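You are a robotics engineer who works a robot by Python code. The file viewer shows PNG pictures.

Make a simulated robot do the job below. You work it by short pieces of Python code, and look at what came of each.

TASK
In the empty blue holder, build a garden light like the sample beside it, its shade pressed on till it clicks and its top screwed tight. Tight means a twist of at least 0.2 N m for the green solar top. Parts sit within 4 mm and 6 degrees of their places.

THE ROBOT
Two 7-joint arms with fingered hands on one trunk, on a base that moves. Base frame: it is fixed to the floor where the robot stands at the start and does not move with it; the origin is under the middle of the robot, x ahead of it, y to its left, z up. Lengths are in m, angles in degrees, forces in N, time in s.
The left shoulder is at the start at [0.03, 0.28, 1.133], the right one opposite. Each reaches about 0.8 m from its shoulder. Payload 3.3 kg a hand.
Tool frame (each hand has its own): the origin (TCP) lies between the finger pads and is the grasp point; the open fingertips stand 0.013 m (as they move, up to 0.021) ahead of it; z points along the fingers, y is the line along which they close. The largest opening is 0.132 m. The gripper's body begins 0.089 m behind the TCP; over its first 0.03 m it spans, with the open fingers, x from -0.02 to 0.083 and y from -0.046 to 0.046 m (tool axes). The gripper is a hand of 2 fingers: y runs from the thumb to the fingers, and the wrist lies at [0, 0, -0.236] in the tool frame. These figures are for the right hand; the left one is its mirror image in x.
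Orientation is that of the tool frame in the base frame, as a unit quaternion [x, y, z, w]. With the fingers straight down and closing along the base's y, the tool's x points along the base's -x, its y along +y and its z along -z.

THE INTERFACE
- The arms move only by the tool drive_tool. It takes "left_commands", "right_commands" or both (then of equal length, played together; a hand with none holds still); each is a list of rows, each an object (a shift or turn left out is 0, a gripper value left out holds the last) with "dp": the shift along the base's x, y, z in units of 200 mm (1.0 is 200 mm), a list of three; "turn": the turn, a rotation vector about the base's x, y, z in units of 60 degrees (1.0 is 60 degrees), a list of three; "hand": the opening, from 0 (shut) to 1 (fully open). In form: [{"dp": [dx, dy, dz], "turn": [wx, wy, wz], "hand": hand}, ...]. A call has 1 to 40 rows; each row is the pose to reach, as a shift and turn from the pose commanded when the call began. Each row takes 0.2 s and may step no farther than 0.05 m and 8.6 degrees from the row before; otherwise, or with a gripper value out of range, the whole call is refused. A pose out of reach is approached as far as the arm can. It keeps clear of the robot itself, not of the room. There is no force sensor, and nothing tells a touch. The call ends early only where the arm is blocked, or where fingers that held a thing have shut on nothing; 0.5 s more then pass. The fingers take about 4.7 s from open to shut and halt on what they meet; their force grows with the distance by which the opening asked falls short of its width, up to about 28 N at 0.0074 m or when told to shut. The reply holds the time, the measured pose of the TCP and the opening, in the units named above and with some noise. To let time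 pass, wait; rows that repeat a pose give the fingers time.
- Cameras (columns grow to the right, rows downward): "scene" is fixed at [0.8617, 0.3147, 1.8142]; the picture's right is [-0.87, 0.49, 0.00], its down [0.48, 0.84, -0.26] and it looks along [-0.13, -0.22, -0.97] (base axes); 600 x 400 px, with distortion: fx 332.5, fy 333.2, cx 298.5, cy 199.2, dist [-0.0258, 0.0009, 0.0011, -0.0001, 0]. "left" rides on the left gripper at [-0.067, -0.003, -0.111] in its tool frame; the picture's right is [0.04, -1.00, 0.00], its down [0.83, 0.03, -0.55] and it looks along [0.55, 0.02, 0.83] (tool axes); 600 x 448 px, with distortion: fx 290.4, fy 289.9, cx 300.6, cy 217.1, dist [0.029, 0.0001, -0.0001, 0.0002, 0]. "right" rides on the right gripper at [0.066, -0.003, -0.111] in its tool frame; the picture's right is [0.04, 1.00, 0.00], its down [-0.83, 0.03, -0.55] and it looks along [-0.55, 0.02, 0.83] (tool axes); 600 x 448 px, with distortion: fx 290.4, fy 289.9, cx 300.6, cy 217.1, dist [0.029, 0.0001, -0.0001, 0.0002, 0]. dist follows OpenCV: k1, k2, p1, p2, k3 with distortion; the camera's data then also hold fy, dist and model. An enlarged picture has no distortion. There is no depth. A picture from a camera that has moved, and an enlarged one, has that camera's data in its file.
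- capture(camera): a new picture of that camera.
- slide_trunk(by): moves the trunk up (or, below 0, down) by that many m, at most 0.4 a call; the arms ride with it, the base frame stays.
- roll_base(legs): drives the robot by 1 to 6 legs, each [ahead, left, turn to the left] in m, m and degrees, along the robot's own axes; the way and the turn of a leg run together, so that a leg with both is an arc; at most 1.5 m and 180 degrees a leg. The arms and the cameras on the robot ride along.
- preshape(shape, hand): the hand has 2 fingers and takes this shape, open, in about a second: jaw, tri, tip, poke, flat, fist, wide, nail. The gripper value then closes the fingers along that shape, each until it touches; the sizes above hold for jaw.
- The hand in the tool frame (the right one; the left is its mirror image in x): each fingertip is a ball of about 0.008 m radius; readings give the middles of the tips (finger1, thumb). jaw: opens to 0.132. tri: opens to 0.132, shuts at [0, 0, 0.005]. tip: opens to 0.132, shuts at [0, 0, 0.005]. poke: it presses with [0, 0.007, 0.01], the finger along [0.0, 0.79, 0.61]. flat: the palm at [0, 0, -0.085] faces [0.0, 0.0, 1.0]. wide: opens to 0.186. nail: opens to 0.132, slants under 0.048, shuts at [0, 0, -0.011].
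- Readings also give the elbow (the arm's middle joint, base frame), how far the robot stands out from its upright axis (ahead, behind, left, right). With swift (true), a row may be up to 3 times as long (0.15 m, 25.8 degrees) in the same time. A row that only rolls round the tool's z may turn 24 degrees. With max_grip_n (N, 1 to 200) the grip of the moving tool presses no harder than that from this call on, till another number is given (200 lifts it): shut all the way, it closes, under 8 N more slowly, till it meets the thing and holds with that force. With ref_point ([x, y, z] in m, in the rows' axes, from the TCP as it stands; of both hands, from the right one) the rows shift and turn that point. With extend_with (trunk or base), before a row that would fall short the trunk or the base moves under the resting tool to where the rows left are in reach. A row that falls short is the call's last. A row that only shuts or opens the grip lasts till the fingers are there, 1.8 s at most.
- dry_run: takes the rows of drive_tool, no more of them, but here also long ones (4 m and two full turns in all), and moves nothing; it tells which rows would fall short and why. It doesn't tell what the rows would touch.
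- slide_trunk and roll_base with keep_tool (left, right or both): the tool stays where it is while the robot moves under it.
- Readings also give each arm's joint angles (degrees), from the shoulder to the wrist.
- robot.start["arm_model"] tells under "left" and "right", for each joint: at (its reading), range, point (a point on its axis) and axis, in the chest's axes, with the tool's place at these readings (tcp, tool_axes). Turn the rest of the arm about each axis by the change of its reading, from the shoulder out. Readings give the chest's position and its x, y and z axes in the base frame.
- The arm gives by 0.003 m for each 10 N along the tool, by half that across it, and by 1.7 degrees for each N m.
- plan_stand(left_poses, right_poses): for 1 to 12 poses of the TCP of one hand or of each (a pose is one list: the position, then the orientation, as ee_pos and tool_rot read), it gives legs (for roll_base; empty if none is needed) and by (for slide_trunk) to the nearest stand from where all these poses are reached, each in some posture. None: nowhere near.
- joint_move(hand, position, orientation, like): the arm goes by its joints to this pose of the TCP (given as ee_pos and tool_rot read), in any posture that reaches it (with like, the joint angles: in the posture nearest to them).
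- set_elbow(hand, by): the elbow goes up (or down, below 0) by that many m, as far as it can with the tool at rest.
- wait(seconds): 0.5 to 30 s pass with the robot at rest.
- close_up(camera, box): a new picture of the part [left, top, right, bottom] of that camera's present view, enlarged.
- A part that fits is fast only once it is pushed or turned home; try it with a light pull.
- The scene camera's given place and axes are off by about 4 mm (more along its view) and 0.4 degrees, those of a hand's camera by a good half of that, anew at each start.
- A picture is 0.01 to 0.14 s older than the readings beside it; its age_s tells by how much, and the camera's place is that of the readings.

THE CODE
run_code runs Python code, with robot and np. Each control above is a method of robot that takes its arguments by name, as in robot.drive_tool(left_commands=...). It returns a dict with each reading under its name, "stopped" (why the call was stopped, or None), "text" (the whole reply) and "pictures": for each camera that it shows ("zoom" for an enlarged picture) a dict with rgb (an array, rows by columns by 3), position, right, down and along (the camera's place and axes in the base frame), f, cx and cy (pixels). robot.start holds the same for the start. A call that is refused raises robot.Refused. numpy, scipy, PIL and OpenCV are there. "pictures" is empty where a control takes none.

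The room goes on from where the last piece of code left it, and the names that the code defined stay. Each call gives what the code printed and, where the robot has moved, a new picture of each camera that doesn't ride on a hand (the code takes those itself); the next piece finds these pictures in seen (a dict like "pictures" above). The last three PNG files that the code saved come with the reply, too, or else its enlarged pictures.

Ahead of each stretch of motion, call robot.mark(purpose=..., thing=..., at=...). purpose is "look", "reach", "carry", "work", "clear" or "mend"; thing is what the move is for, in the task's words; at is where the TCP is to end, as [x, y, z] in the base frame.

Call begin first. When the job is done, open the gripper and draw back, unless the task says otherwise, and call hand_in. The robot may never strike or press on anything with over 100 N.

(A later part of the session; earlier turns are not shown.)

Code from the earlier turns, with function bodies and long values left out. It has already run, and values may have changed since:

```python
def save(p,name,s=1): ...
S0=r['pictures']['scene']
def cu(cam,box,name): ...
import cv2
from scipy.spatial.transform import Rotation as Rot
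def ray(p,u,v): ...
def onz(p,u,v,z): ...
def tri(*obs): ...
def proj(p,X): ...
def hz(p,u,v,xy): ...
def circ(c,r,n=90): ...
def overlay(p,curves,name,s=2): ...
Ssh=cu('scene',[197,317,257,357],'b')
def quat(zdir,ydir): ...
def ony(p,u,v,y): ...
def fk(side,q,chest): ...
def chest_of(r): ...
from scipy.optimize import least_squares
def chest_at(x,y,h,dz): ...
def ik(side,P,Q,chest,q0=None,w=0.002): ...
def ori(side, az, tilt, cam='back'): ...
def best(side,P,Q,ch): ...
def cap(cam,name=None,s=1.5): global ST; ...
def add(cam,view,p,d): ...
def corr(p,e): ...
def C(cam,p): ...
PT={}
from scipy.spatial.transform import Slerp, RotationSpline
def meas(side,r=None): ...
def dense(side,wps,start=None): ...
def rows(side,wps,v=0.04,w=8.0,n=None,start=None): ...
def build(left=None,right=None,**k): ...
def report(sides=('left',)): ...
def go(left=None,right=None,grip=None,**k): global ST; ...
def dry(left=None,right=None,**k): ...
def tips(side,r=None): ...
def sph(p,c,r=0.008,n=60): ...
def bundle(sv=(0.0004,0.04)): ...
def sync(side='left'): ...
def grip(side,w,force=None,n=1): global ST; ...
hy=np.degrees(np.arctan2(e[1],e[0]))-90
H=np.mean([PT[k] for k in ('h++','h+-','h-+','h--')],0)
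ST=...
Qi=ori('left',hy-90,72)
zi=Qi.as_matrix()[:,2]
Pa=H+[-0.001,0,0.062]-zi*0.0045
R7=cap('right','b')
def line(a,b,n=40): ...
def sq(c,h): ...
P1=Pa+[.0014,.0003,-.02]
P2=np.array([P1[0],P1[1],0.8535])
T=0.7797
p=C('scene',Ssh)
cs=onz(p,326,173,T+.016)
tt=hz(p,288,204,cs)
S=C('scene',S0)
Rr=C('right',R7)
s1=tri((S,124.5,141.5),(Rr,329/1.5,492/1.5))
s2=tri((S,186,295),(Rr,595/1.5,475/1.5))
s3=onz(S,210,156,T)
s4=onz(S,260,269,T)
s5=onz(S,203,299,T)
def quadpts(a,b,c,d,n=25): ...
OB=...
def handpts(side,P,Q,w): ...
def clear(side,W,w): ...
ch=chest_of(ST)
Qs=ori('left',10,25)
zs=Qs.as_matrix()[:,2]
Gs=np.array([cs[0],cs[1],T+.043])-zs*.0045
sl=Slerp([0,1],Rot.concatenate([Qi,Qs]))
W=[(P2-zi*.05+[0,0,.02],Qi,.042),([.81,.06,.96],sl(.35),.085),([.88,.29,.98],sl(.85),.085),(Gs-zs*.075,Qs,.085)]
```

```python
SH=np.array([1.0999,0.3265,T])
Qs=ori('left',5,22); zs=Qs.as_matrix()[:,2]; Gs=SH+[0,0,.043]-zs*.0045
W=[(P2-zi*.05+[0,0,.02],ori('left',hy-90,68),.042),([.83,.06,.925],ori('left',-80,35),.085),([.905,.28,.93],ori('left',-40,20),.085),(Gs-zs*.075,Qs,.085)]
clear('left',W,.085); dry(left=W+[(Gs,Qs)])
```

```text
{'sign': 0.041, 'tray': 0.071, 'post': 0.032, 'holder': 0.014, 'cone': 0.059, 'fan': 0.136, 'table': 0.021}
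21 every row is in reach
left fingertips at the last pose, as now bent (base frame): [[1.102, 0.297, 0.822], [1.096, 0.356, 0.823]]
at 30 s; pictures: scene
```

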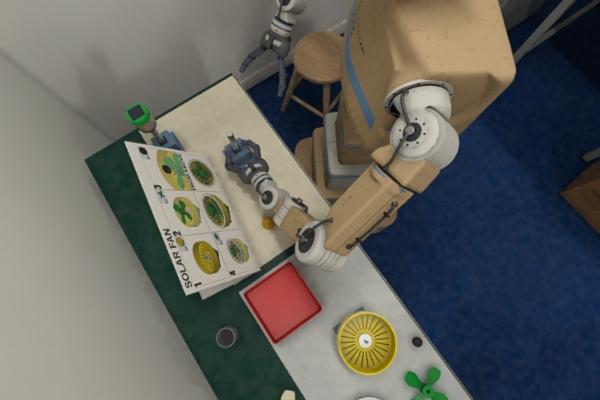

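```python
robot.mark(purpose='reach',thing='shade',at=Gs.tolist())
go(left=W,v=0.04)
L10=cap('left','a'); ST10=ST
q=proj(C('left',L10),SH+[0,0,.04])[0]; L10z=cu('left',[q[0]-110,q[1]-82,q[0]+110,q[1]+82],'b')
overlay(C('left',L10z),[circ(SH+[0,0,.0145],.026),circ(SH+[0,0,.071],.026),circ(SH+[0,0,.071],.023),circ(SH,.015)],'b.png')
```

```text
left t 35.1 pos [1.0693 0.3248 0.8966] err mm [-0.9  0.9  0.2] rot err [-0.12  0.18 -0.23] w 0.0841 q [88.1, 68.7, -113.8, 71.4, -47.2, -6.0, 36.7] tips [[0.0003, 0.0502, 0.0061], [0.0006, -0.0503, 0.0049]] stopped None
at 35 s; pictures: scene, a.png, b.png
```

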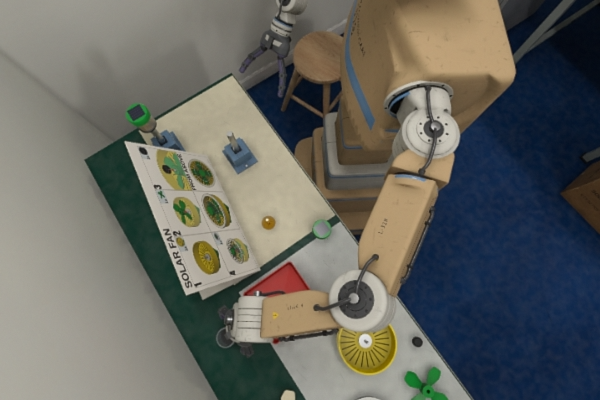

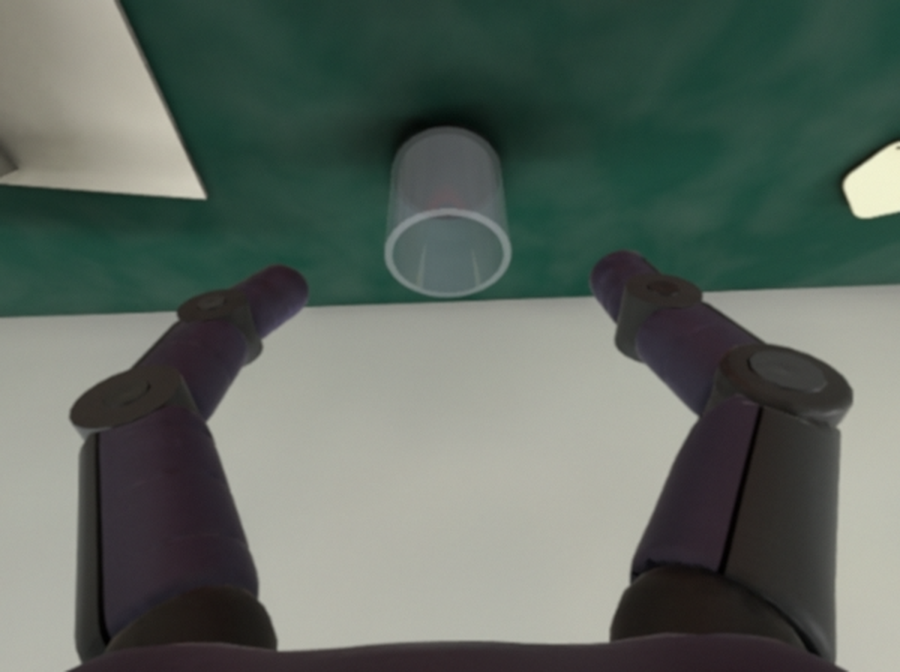

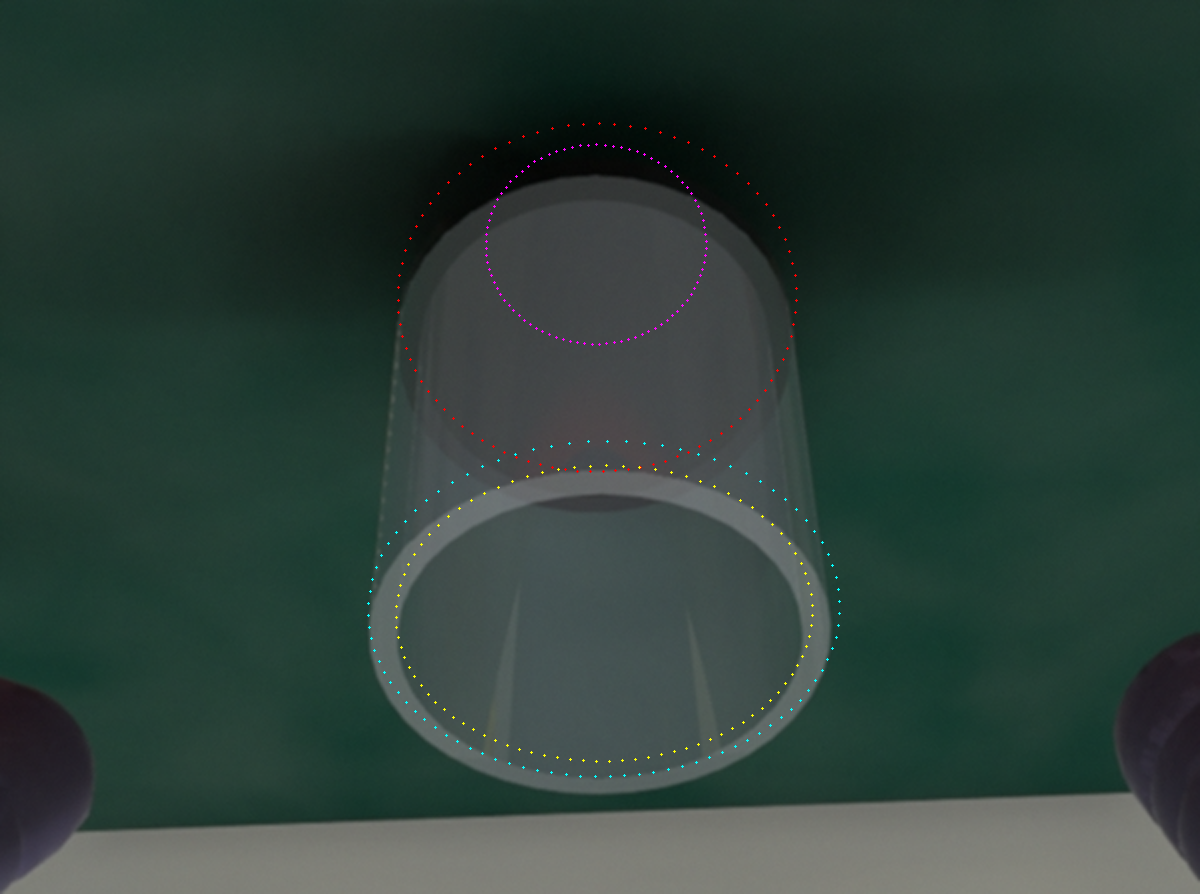

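```python
def edgepts(p,c,r,band=5,n=60,sign=0,arc=(0,360)):
    g=cv2.GaussianBlur(np.asarray(p['rgb']).astype(np.float32),(0,0),0.8); out=[]
    c2=proj(p,c)[0]
    for a in np.radians(np.linspace(*arc,n,endpoint=False)):
        q=proj(p,c+r*np.array([np.cos(a),np.sin(a),0]))[0]; d=q-c2; d/=np.linalg.norm(d)
        s=np.linspace(-band,band,int(band*8)+1); xy=(q+np.outer(s,d)).astype(np.float32)
        v=cv2.remap(g,xy[:,0][None],xy[:,1][None],cv2.INTER_LINEAR)[0]; gr=np.gradient(v,axis=0)
        m=np.linalg.norm(gr,axis=1) if sign==0 else sign*gr.sum(1)
        m=np.convolve(m,np.ones(5)/5,'same'); out.append(xy[np.argmax(m)])
    return np.array(out)
def fitcirc(views,c0,r0,fixr=False,fixz=False):
    rays=[ray(p,*uv) for p,pts in views for uv in pts]; O=np.array([a[0] for a in rays]);D=np.array([a[1] for a in rays])
    def f(x):
        X=O+D*((x[2]-O[:,2])/D[:,2])[:,None]
        return np.concatenate([np.linalg.norm(X[:,:2]-x[:2],axis=1)-x[3],[100*fixr*(x[3]-r0),100*fixz*(x[2]-c0[2])]])*1000
    s=least_squares(f,[*c0,r0],loss='soft_l1',f_scale=.2,x_scale=.001); return s.x,np.median(np.abs(s.fun))
pl=C('left',L10z); ps=C('scene',Ssh)
x,_=fitcirc([(pl,np.array([(369,633),(831,628),(600,470),(600,794)])/2),(ps,np.array([(389,420),(762,400),(580,208),(570,610)])/2)],SH+[0,0,.071],.026); print(x)
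el=edgepts(pl,x[:3],x[3],4,sign=-1); es=edgepts(ps,x[:3],x[3],4,sign=-1)
x2,e=fitcirc([(pl,el),(ps,es)],x[:3],x[3]); print(x2,e)
print(fitcirc([(pl,el)],x[:3],.026,fixr=True),fitcirc([(ps,es)],x2[:3],.026,fixz=True))
print(fitcirc([(pl,np.array([(597,175),(600,512),(397,335),(796,335)])/2)],x2[:3]-[0,0,.055],x2[3],fixr=True))
overlay(pl,[circ(x2[:3],x2[3]),circ(x2[:3]-[0,0,.053],x2[3])],'a.png')
S11=cu('scene',[208,122,268,162],'b'); R11=cu('right',[280,260,390,342],'c')
```

```text
[1.0991 0.3263 0.8548 0.0255]
[1.0993 0.3261 0.8544 0.0255] 0.3721256904611284
(array([1.1039, 0.3262, 0.8503, 0.026 ]), np.float64(0.0349685998904236)) (array([1.099 , 0.3262, 0.8544, 0.0259]), np.float64(0.035062112997906805))
(array([1.1009, 0.3264, 0.8024, 0.0255]), np.float64(0.07301437001386822))
at 35 s; pictures: a.png, b.png, c.png
```

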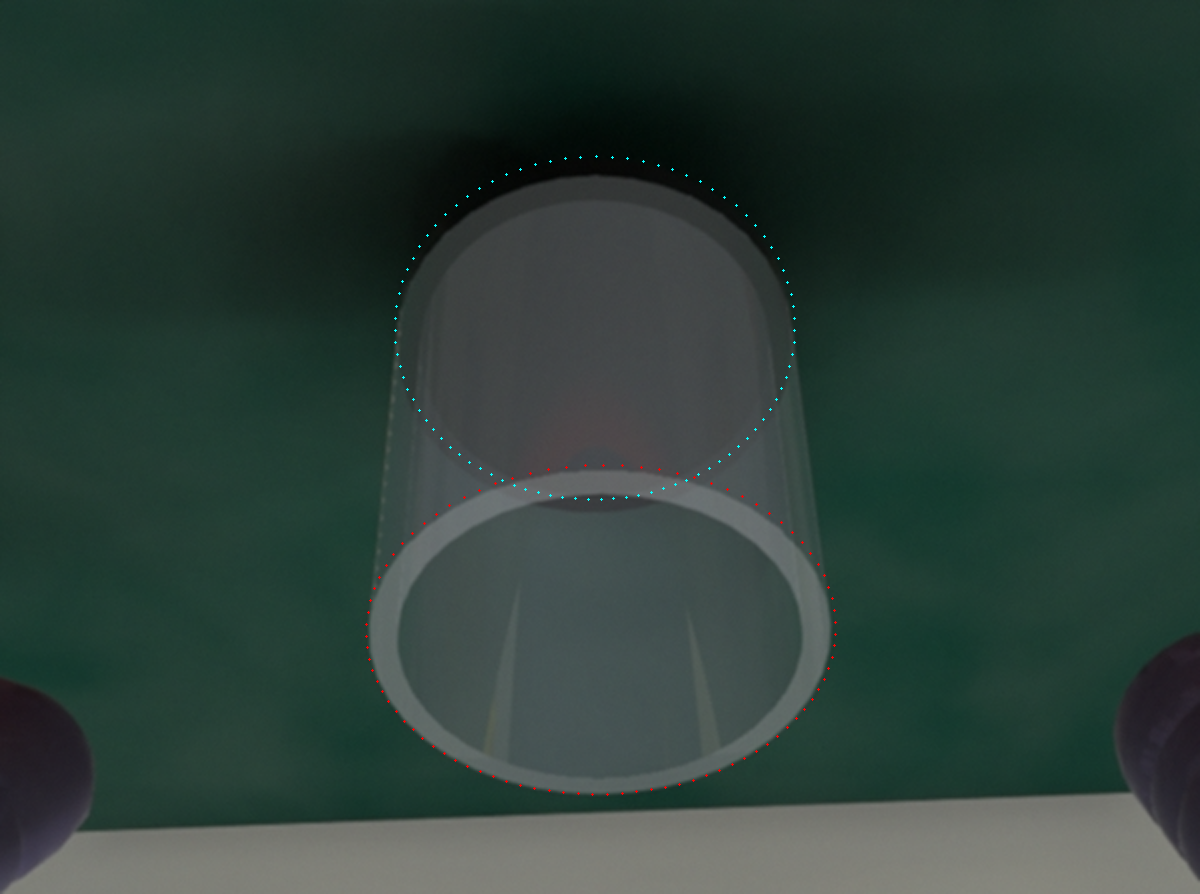

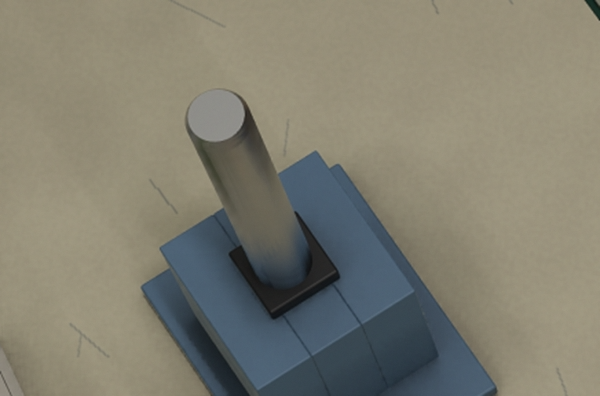

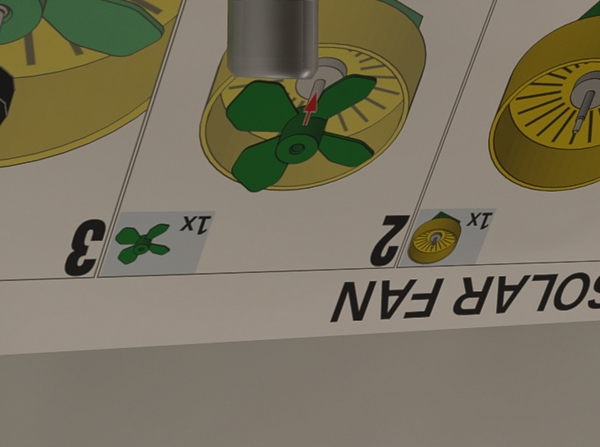

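```python
PTOP=tri((C('scene',S11),216.5,116),(C('right',R11),272,76))[0]; print('post top',PTOP,H)
SH=np.array([1.1038,0.3262,T]); Gs=SH+[0,0,.042]-zs*.005
go(left=[(Gs,Qs,0.07)],v=0.022)
q=proj(C('left',cap('left')),SH+[0,0,.04])[0]; L12z=cu('left',[q[0]-150,q[1]-112,q[0]+150,q[1]+112],'b'); p12=C('left',L12z)
e12=edgepts(p12,SH+[0,0,.0706],.026,5,sign=0)
overlay(p12,[circ(SH+[0,0,.0185],.026),circ(SH+[0,0,.0706],.026),circ(SH,.015)]+[sph(p12,t) for t in tips('left')],'b.png'); print(tips('left'),np.mean(tips('left'),0))
```

```text
post top [ 0.8237 -0.1545  0.9508] [ 0.8243 -0.1537  0.8423]
left t 36.7 pos [1.1014 0.3262 0.8268] err mm [-0.5  0.2  0.5] rot err [-0.12  0.3  -0.23] w 0.0692 q [73.0, 54.0, -114.3, 43.9, -35.3, 6.7, 34.6] tips [[0.0006, 0.0417, 0.0051], [0.0002, -0.0435, 0.0049]] stopped None
[array([1.1073, 0.2848, 0.8224]), array([1.0998, 0.3697, 0.8222])] [1.1035 0.3273 0.8223]
at 37 s; pictures: scene, b.png
```

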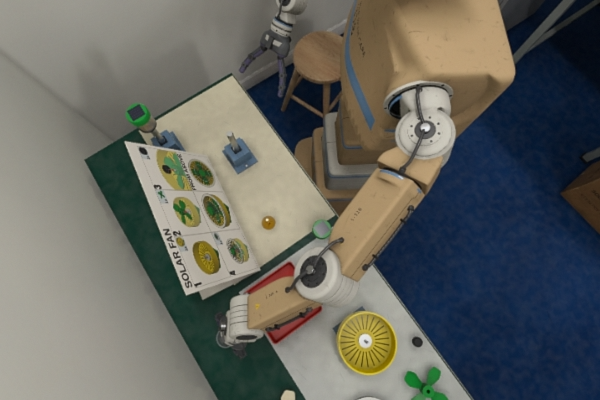

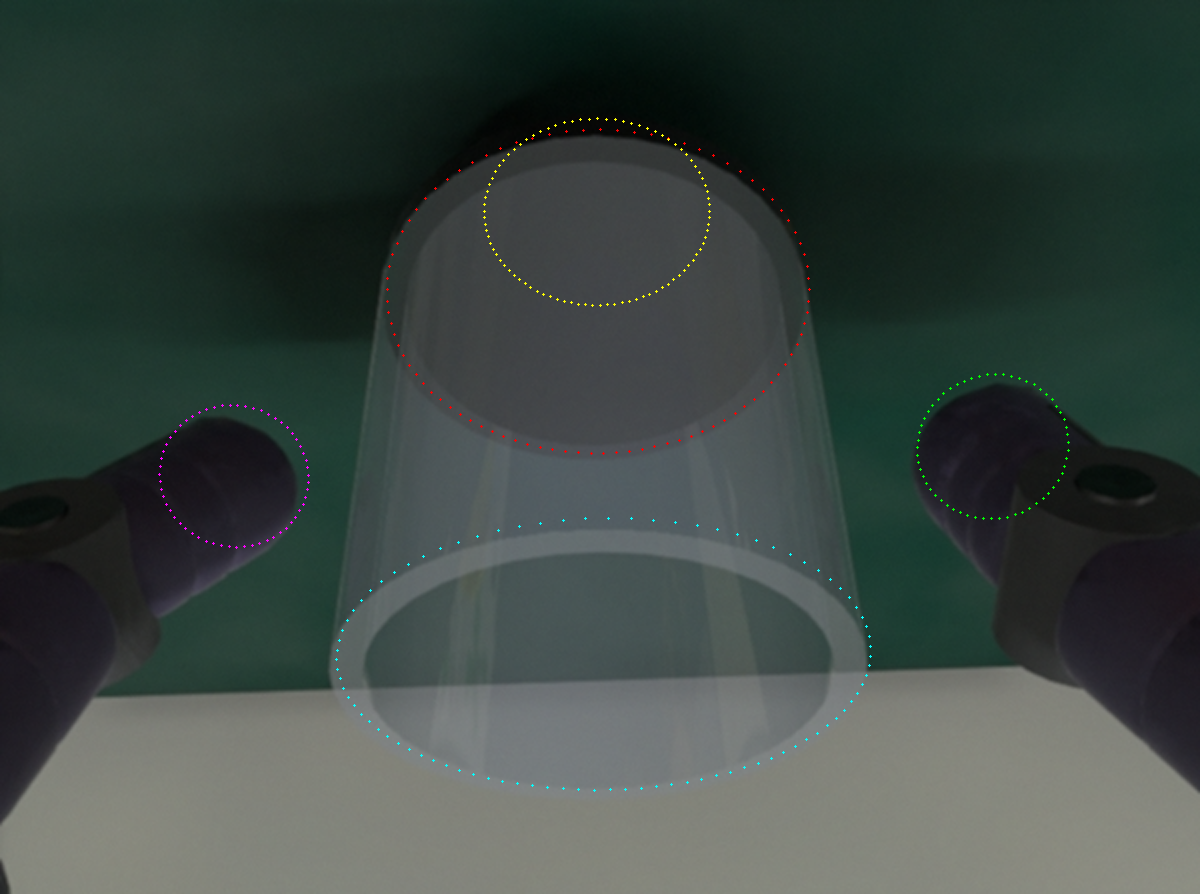

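```python
box12=[q[0]-150,q[1]-112,q[0]+150,q[1]+112]
grip('left',0,12)
A=cu('left',box12,'a')
robot.mark(purpose='carry',thing='shade',at=(PTOP+[0,0,.035]).tolist())
go(left=[(Gs+[-.005,0,.035],Qs)],v=0.014)
Bp=cu('left',box12,'b')
```

```text
left t 38.2 pos [1.1    0.3256 0.8292] err mm [-1.9 -0.4  2.9] rot err [-0.12  0.18 -0.23] w 0.0474 q [73.1, 54.0, -114.2, 44.3, -35.3, 6.4, 34.7] tips [[-0.0009, 0.0308, 0.0054], [-0.0005, -0.0306, 0.004]] stopped None
left t 39.6 pos [1.0957 0.3257 0.8617] err mm [-1.2 -0.3  0.4] rot err [-0.12  0.18 -0.23] w 0.0469 q [79.7, 60.0, -113.1, 54.8, -41.0, 1.3, 34.1] tips [[-0.0009, 0.0308, 0.0054], [-0.0005, -0.0306, 0.004]] stopped None
at 40 s; pictures: scene, a.png, b.png
```

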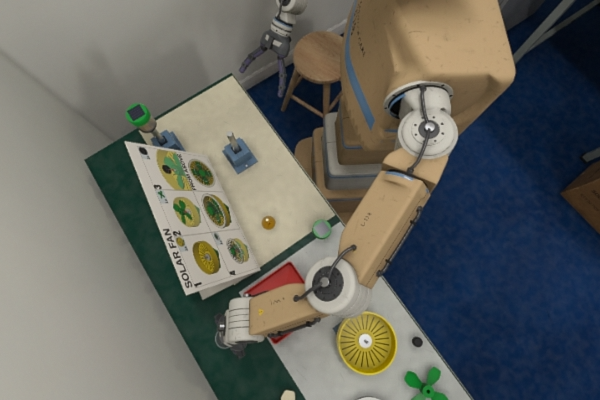

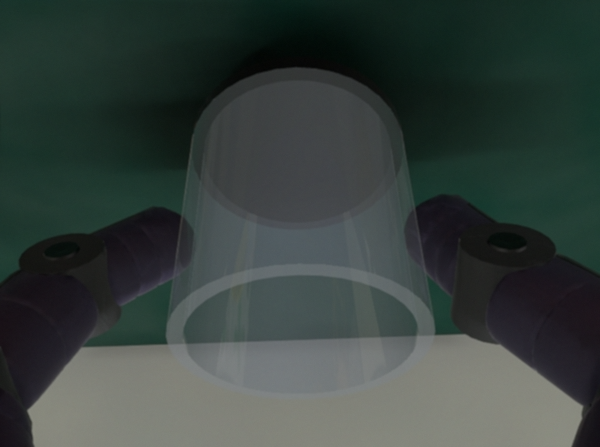

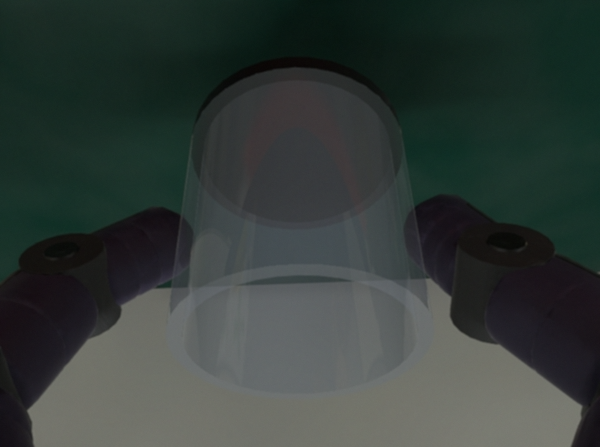

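```python
Qo=ori('left',-60,22); zo=Qo.as_matrix()[:,2]
Po=PTOP+[0,0,.0435+.009]-zo*.005
W=[([1.03,.325,.925],ori('left',-3,22)),([.89,.265,.97],ori('left',-30,22)),([.825,-.05,1.025],Qo),(Po,Qo)]
clear('left',W,.05); dry(left=W)
go(left=W,v=0.033)
L13=cu('left',[150,20,450,330],'a'); R13=cu('right',[235,245,435,395],'b')
```

```text
{'sign': 0.054, 'tray': 0.084, 'post': 0.047, 'holder': 0.152, 'cone': 0.164, 'fan': 0.162, 'table': 0.068}
19 every row is in reach
left fingertips at the last pose, as now bent (base frame): [[0.796, -0.171, 1.004], [0.849, -0.139, 1.005]]
left t 45.1 pos [ 0.8223 -0.1539  1.0102] err mm [-0.5 -1.   2.3] rot err [-0.03 -0.06  0.24] w 0.0469 q [100.1, 17.8, -99.4, 105.7, -68.7, -11.4, 54.6] tips [[-0.0009, 0.0308, 0.0054], [-0.0005, -0.0306, 0.004]] stopped None
at 45 s; pictures: scene, a.png, b.png
```

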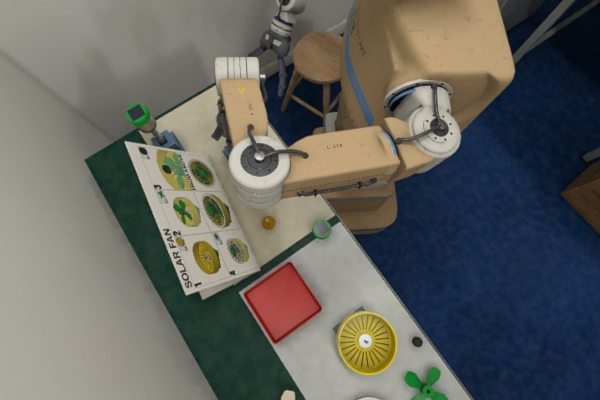

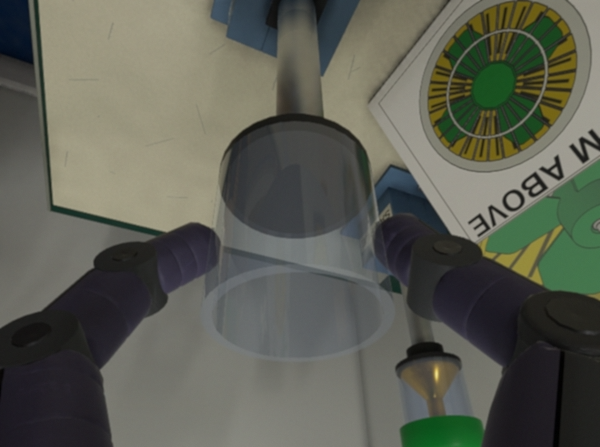

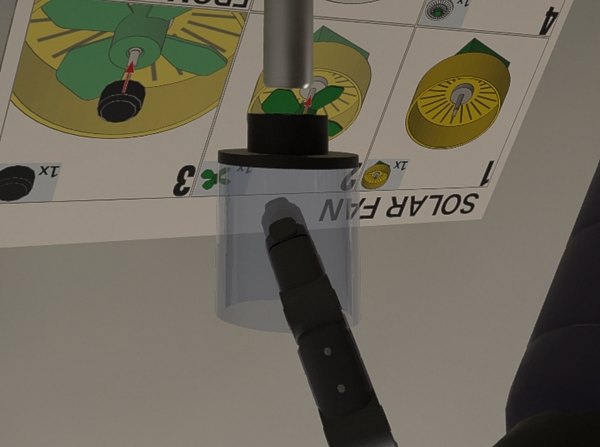

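```python
R13=cu('right',[270,255,400,360],'b'); pr=C('right',R13)
L13=cu('left',[170,55,430,290],'a'); pl=C('left',L13)
def shade(c): return [circ(c,.015,40),circ(c+[0,0,.0145],.026,60),circ(c+[0,0,.0185],.026,60),circ(c+[0,0,.0705],.026,60)]
post=[np.concatenate([circ(PTOP-[0,0,z],.009,24) for z in (0.002,.03,.06)])]
overlay(pr,shade(PTOP+[0,0,.0105])+post,'b.png'); overlay(pl,shade(PTOP+[0,0,.0105])+post,'a.png'); report()
```

```text
left t 45.1 pos [ 0.8223 -0.1539  1.0102] err mm [-0.5 -1.   2.3] rot err [-0.03 -0.06  0.24] w 0.0469 q [100.1, 17.8, -99.4, 105.7, -68.7, -11.4, 54.6] tips [[-0.0009, 0.0308, 0.0054], [-0.0005, -0.0306, 0.004]] stopped None
at 45 s; pictures: b.png, a.png
```

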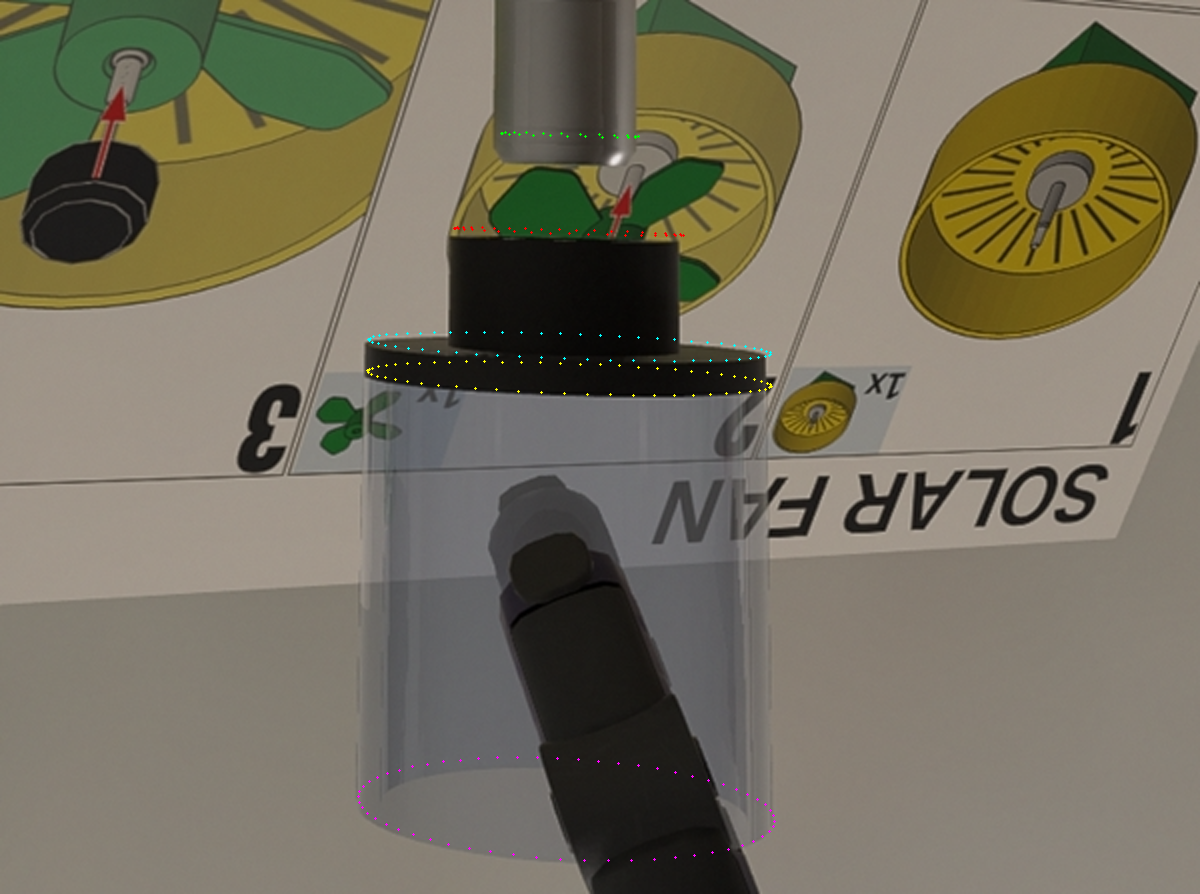

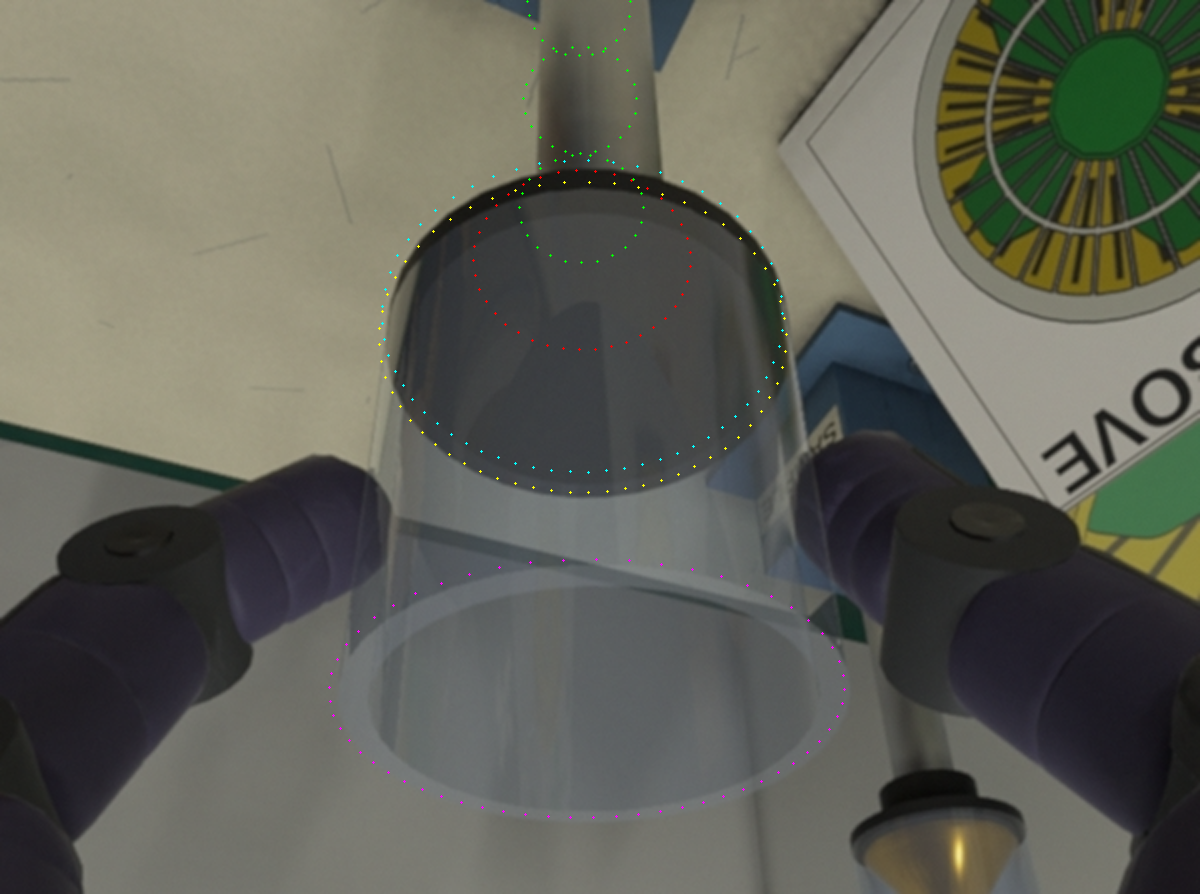

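```python
rt=np.array([np.cos(np.radians(30)),np.sin(np.radians(30)),0]); fw=np.array([.5,-.866,0])
P=Po+rt*.0019-[0,0,.008]
go(left=[(P,Qo)],v=0.006)
def look(dz):
    pr=C('right',cu('right',[270,255,400,360],'b')); pl=C('left',cu('left',[170,55,430,290],'a'))
    overlay(pr,shade(PTOP+[0,0,dz])+post,'b.png'); overlay(pl,shade(PTOP+[0,0,dz])+post,'a.png'); return pr,pl
pr,pl=look(.0025)
```

```text
left t 46.2 pos [ 0.8241 -0.1532  1.0013] err mm [-0.3 -1.3  1.4] rot err [-0.03 -0.06  0.24] w 0.0469 q [99.1, 17.7, -99.9, 105.1, -68.0, -12.2, 53.8] tips [[-0.0009, 0.0308, 0.0054], [-0.0005, -0.0306, 0.004]] stopped None
at 46 s; pictures: scene, b.png, a.png
```

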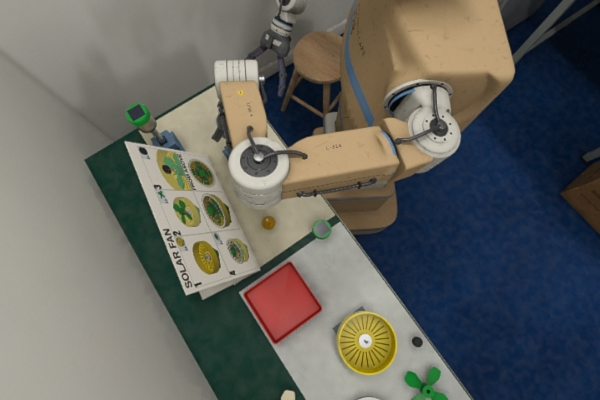

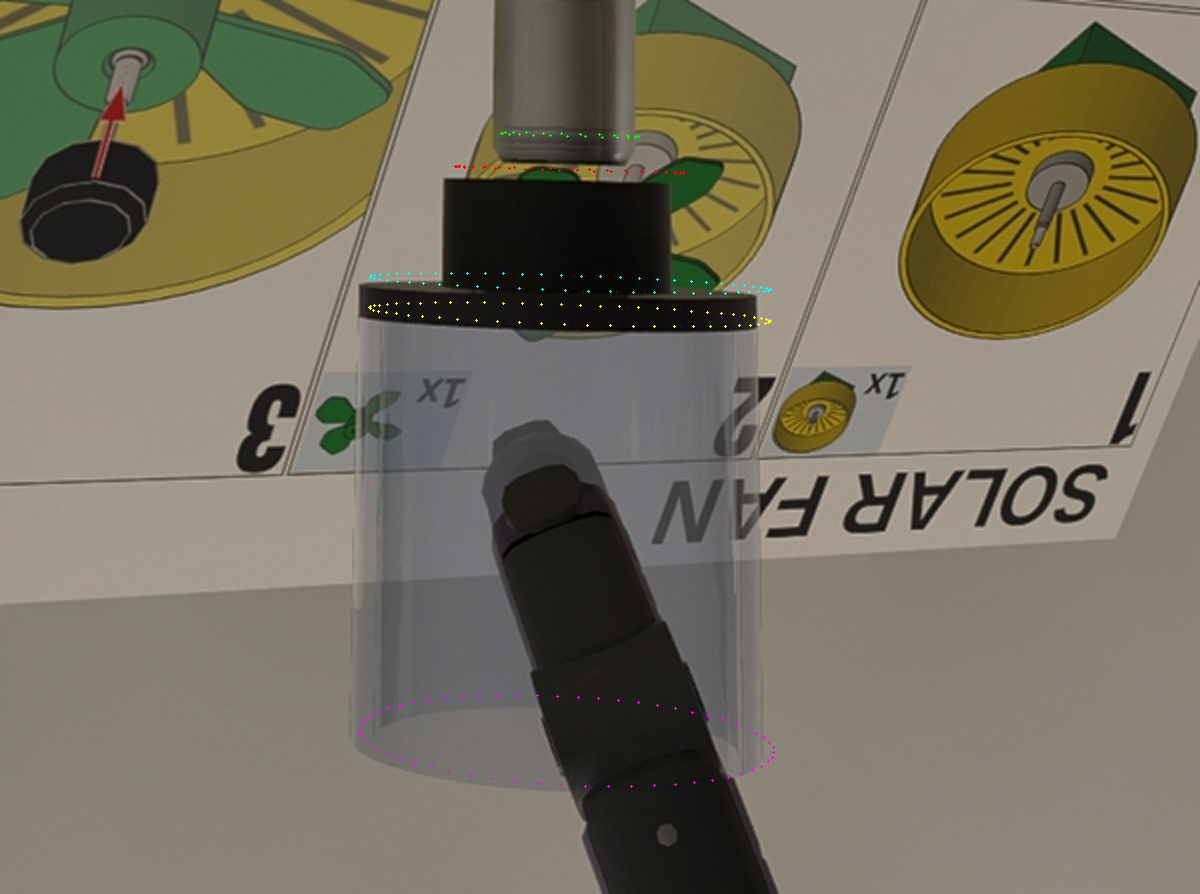

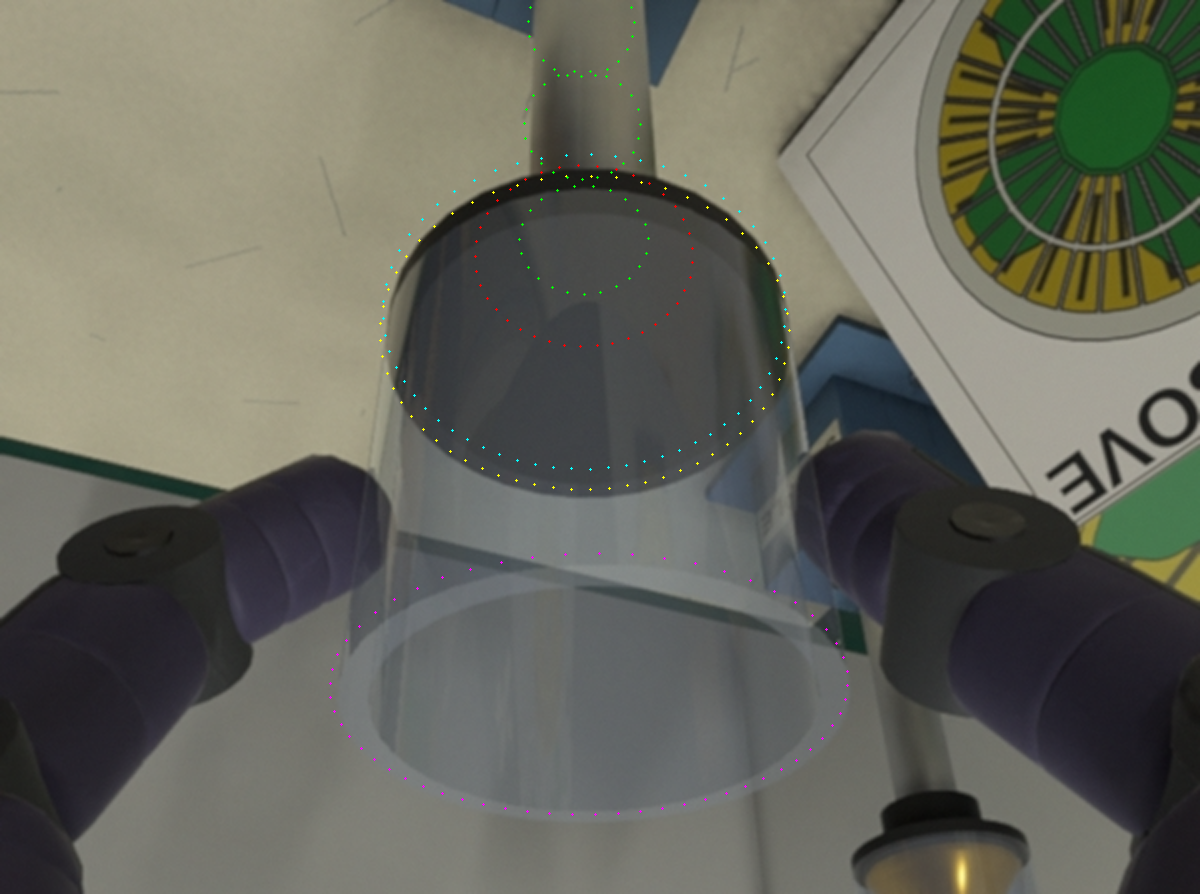

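```python
P1=P+rt*.0009-fw*.001-[0,0,.001]; P=P1-[0,0,.0065]
go(left=[(P1,Qo),(P,Qo)],v=0.003)
pr,pl=look(-.004)
```

```text
left t 47.5 pos [ 0.8246 -0.1515  0.9945] err mm [-0.1 -0.9  2.1] rot err [ 0.01 -0.21  0.27] w 0.0469 q [98.0, 18.1, -100.4, 105.1, -67.3, -13.3, 53.2] tips [[-0.0009, 0.0308, 0.0054], [-0.0005, -0.0306, 0.004]] stopped None
at 48 s; pictures: scene, b.png, a.png
```

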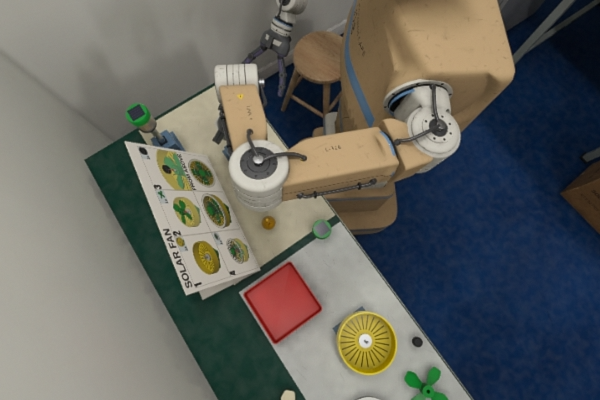

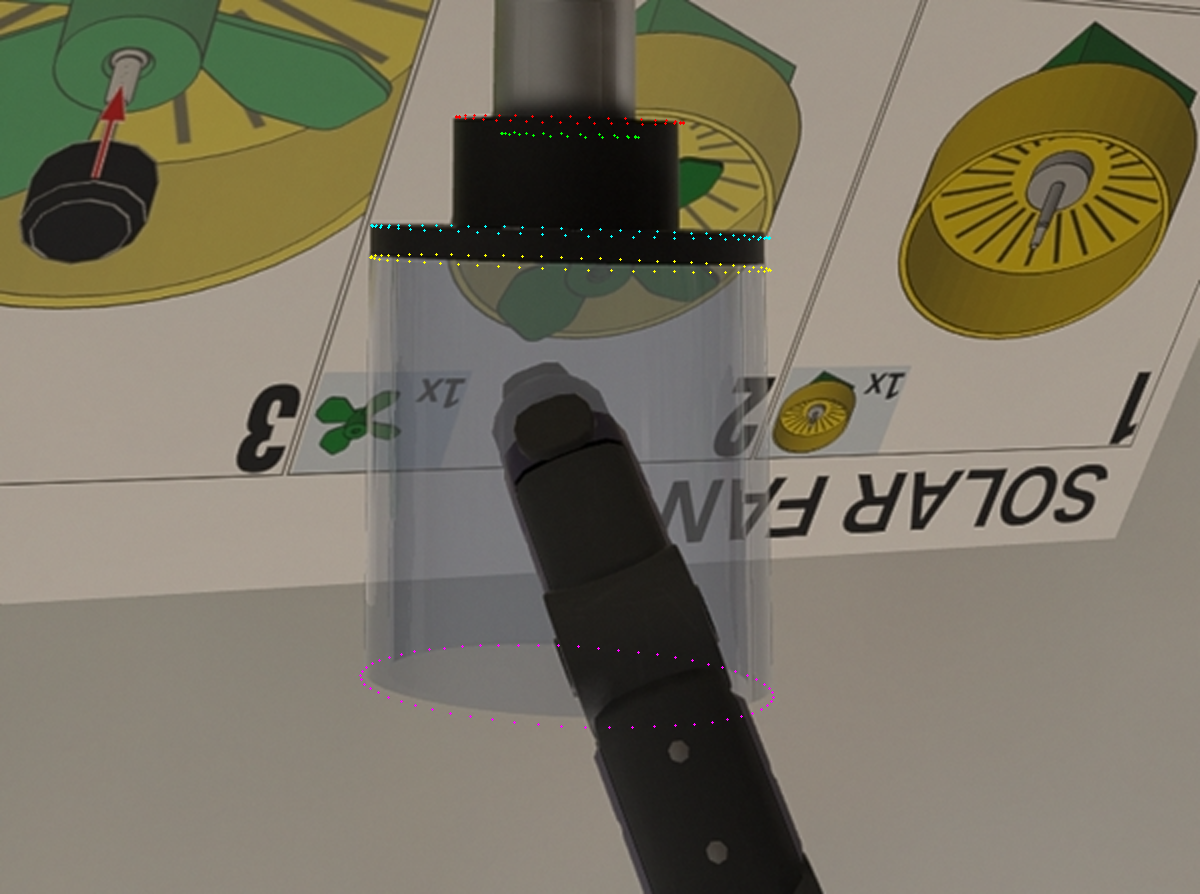

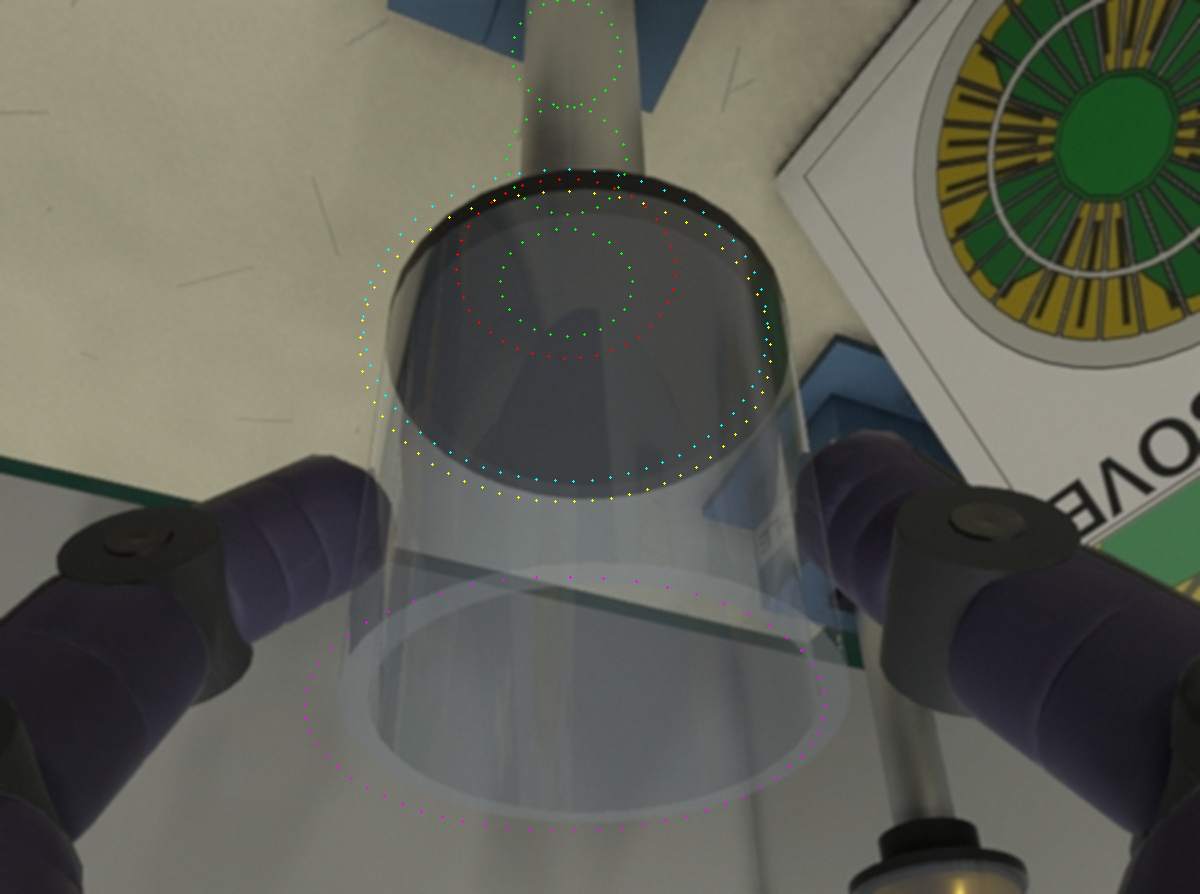

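```python
Peng=P.copy()
def hubz():
    p=C('right',cu('right',[270,240,400,345],'c')); g=np.asarray(p['rgb']).astype(float).mean(2)
    zs_=np.arange(.925,.965,.00005); uv=proj(p,np.stack([np.full_like(zs_,PTOP[0]),np.full_like(zs_,PTOP[1]),zs_],1)).astype(np.float32)
    v=np.mean([cv2.remap(g.astype(np.float32),(uv[:,0]+o)[None],uv[:,1][None],cv2.INTER_LINEAR)[0] for o in (-50,-46,-42,42,46)],0)
    gr=np.convolve(np.gradient(v),np.ones(7),'same'); return zs_[np.argmin(gr)]
print('hub bottom',hubz())
p=C('right',cu('right',[125,245,235,328],'d')); sc=(PT['s+-']+PT['s-+'])/2
robot.mark(purpose='work',thing='shade',at=(Peng-[0,0,.009]).tolist())
grip('left',0,200)
P=Peng-[0,0,.014]+fw*.001
go(left=[(P,Qo)],v=0.004)
print('hub bottom',hubz()); cu('left',[170,55,430,290],'a');
```

```text
hub bottom 0.9465499999999977
left t 48.1 pos [ 0.8245 -0.1515  0.9944] err mm [-0.2 -0.9  2. ] rot err [-0.08 -0.19  0.1 ] w 0.0465 q [98.0, 18.1, -100.4, 105.1, -67.3, -13.3, 53.2] tips [[-0.0009, 0.0308, 0.0054], [0.0001, -0.03, 0.0042]] stopped None
left t 49.7 pos [ 0.8251 -0.1526  0.984 ] err mm [-0.1 -1.1  5.6] rot err [-0.3  -0.31  0.2 ] w 0.0466 q [97.3, 17.9, -102.2, 104.5, -65.2, -14.4, 52.4] tips [[-0.0009, 0.0308, 0.0054], [0.0001, -0.03, 0.0042]] stopped None
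hub bottom 0.9378999999999986
at 50 s; pictures: scene, d.png, c.png, a.png
```

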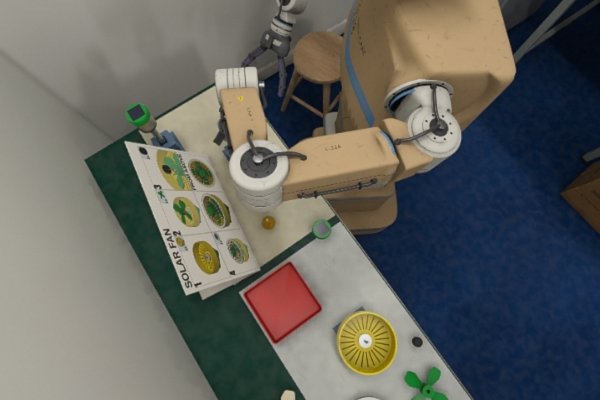

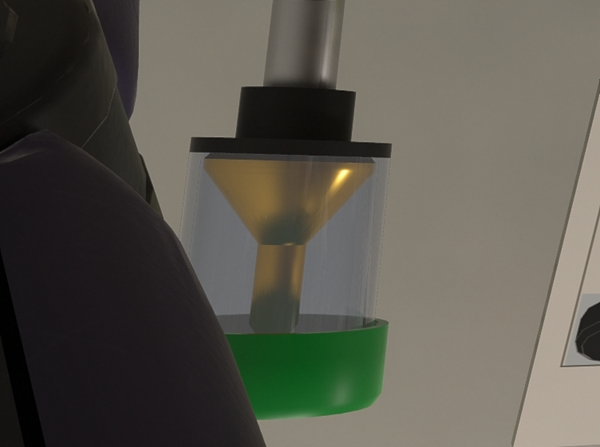

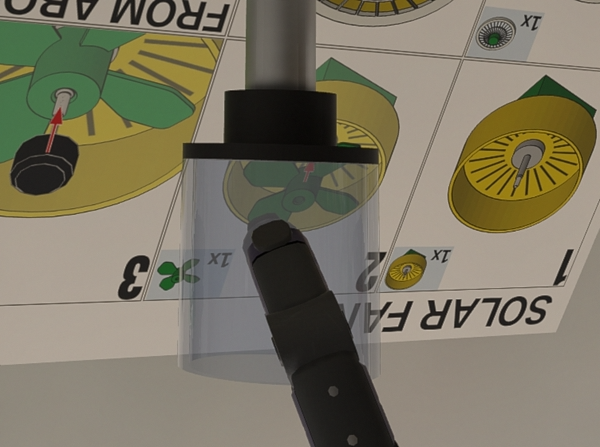

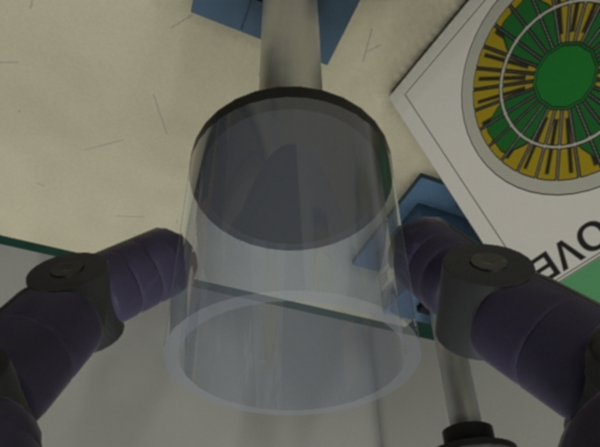

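```python
pa=C('right',cu('right',[125,185,245,275],'a')); pb=C('right',cu('right',[250,165,410,285],'b'))
scc=np.array([sc[0],sc[1],H[2]])
overlay(pa,[sq(scc,.03),sq(scc+[0,0,.005],.013),circ(scc+[0,0,.9379-H[2]],.015)],'a.png')
overlay(pb,[sq(H,.03),sq(H+[0,0,.005],.013),circ(np.array([PTOP[0],PTOP[1],.9379]),.015)],'b.png')
```

```text
at 50 s; pictures: a.png, b.png
```

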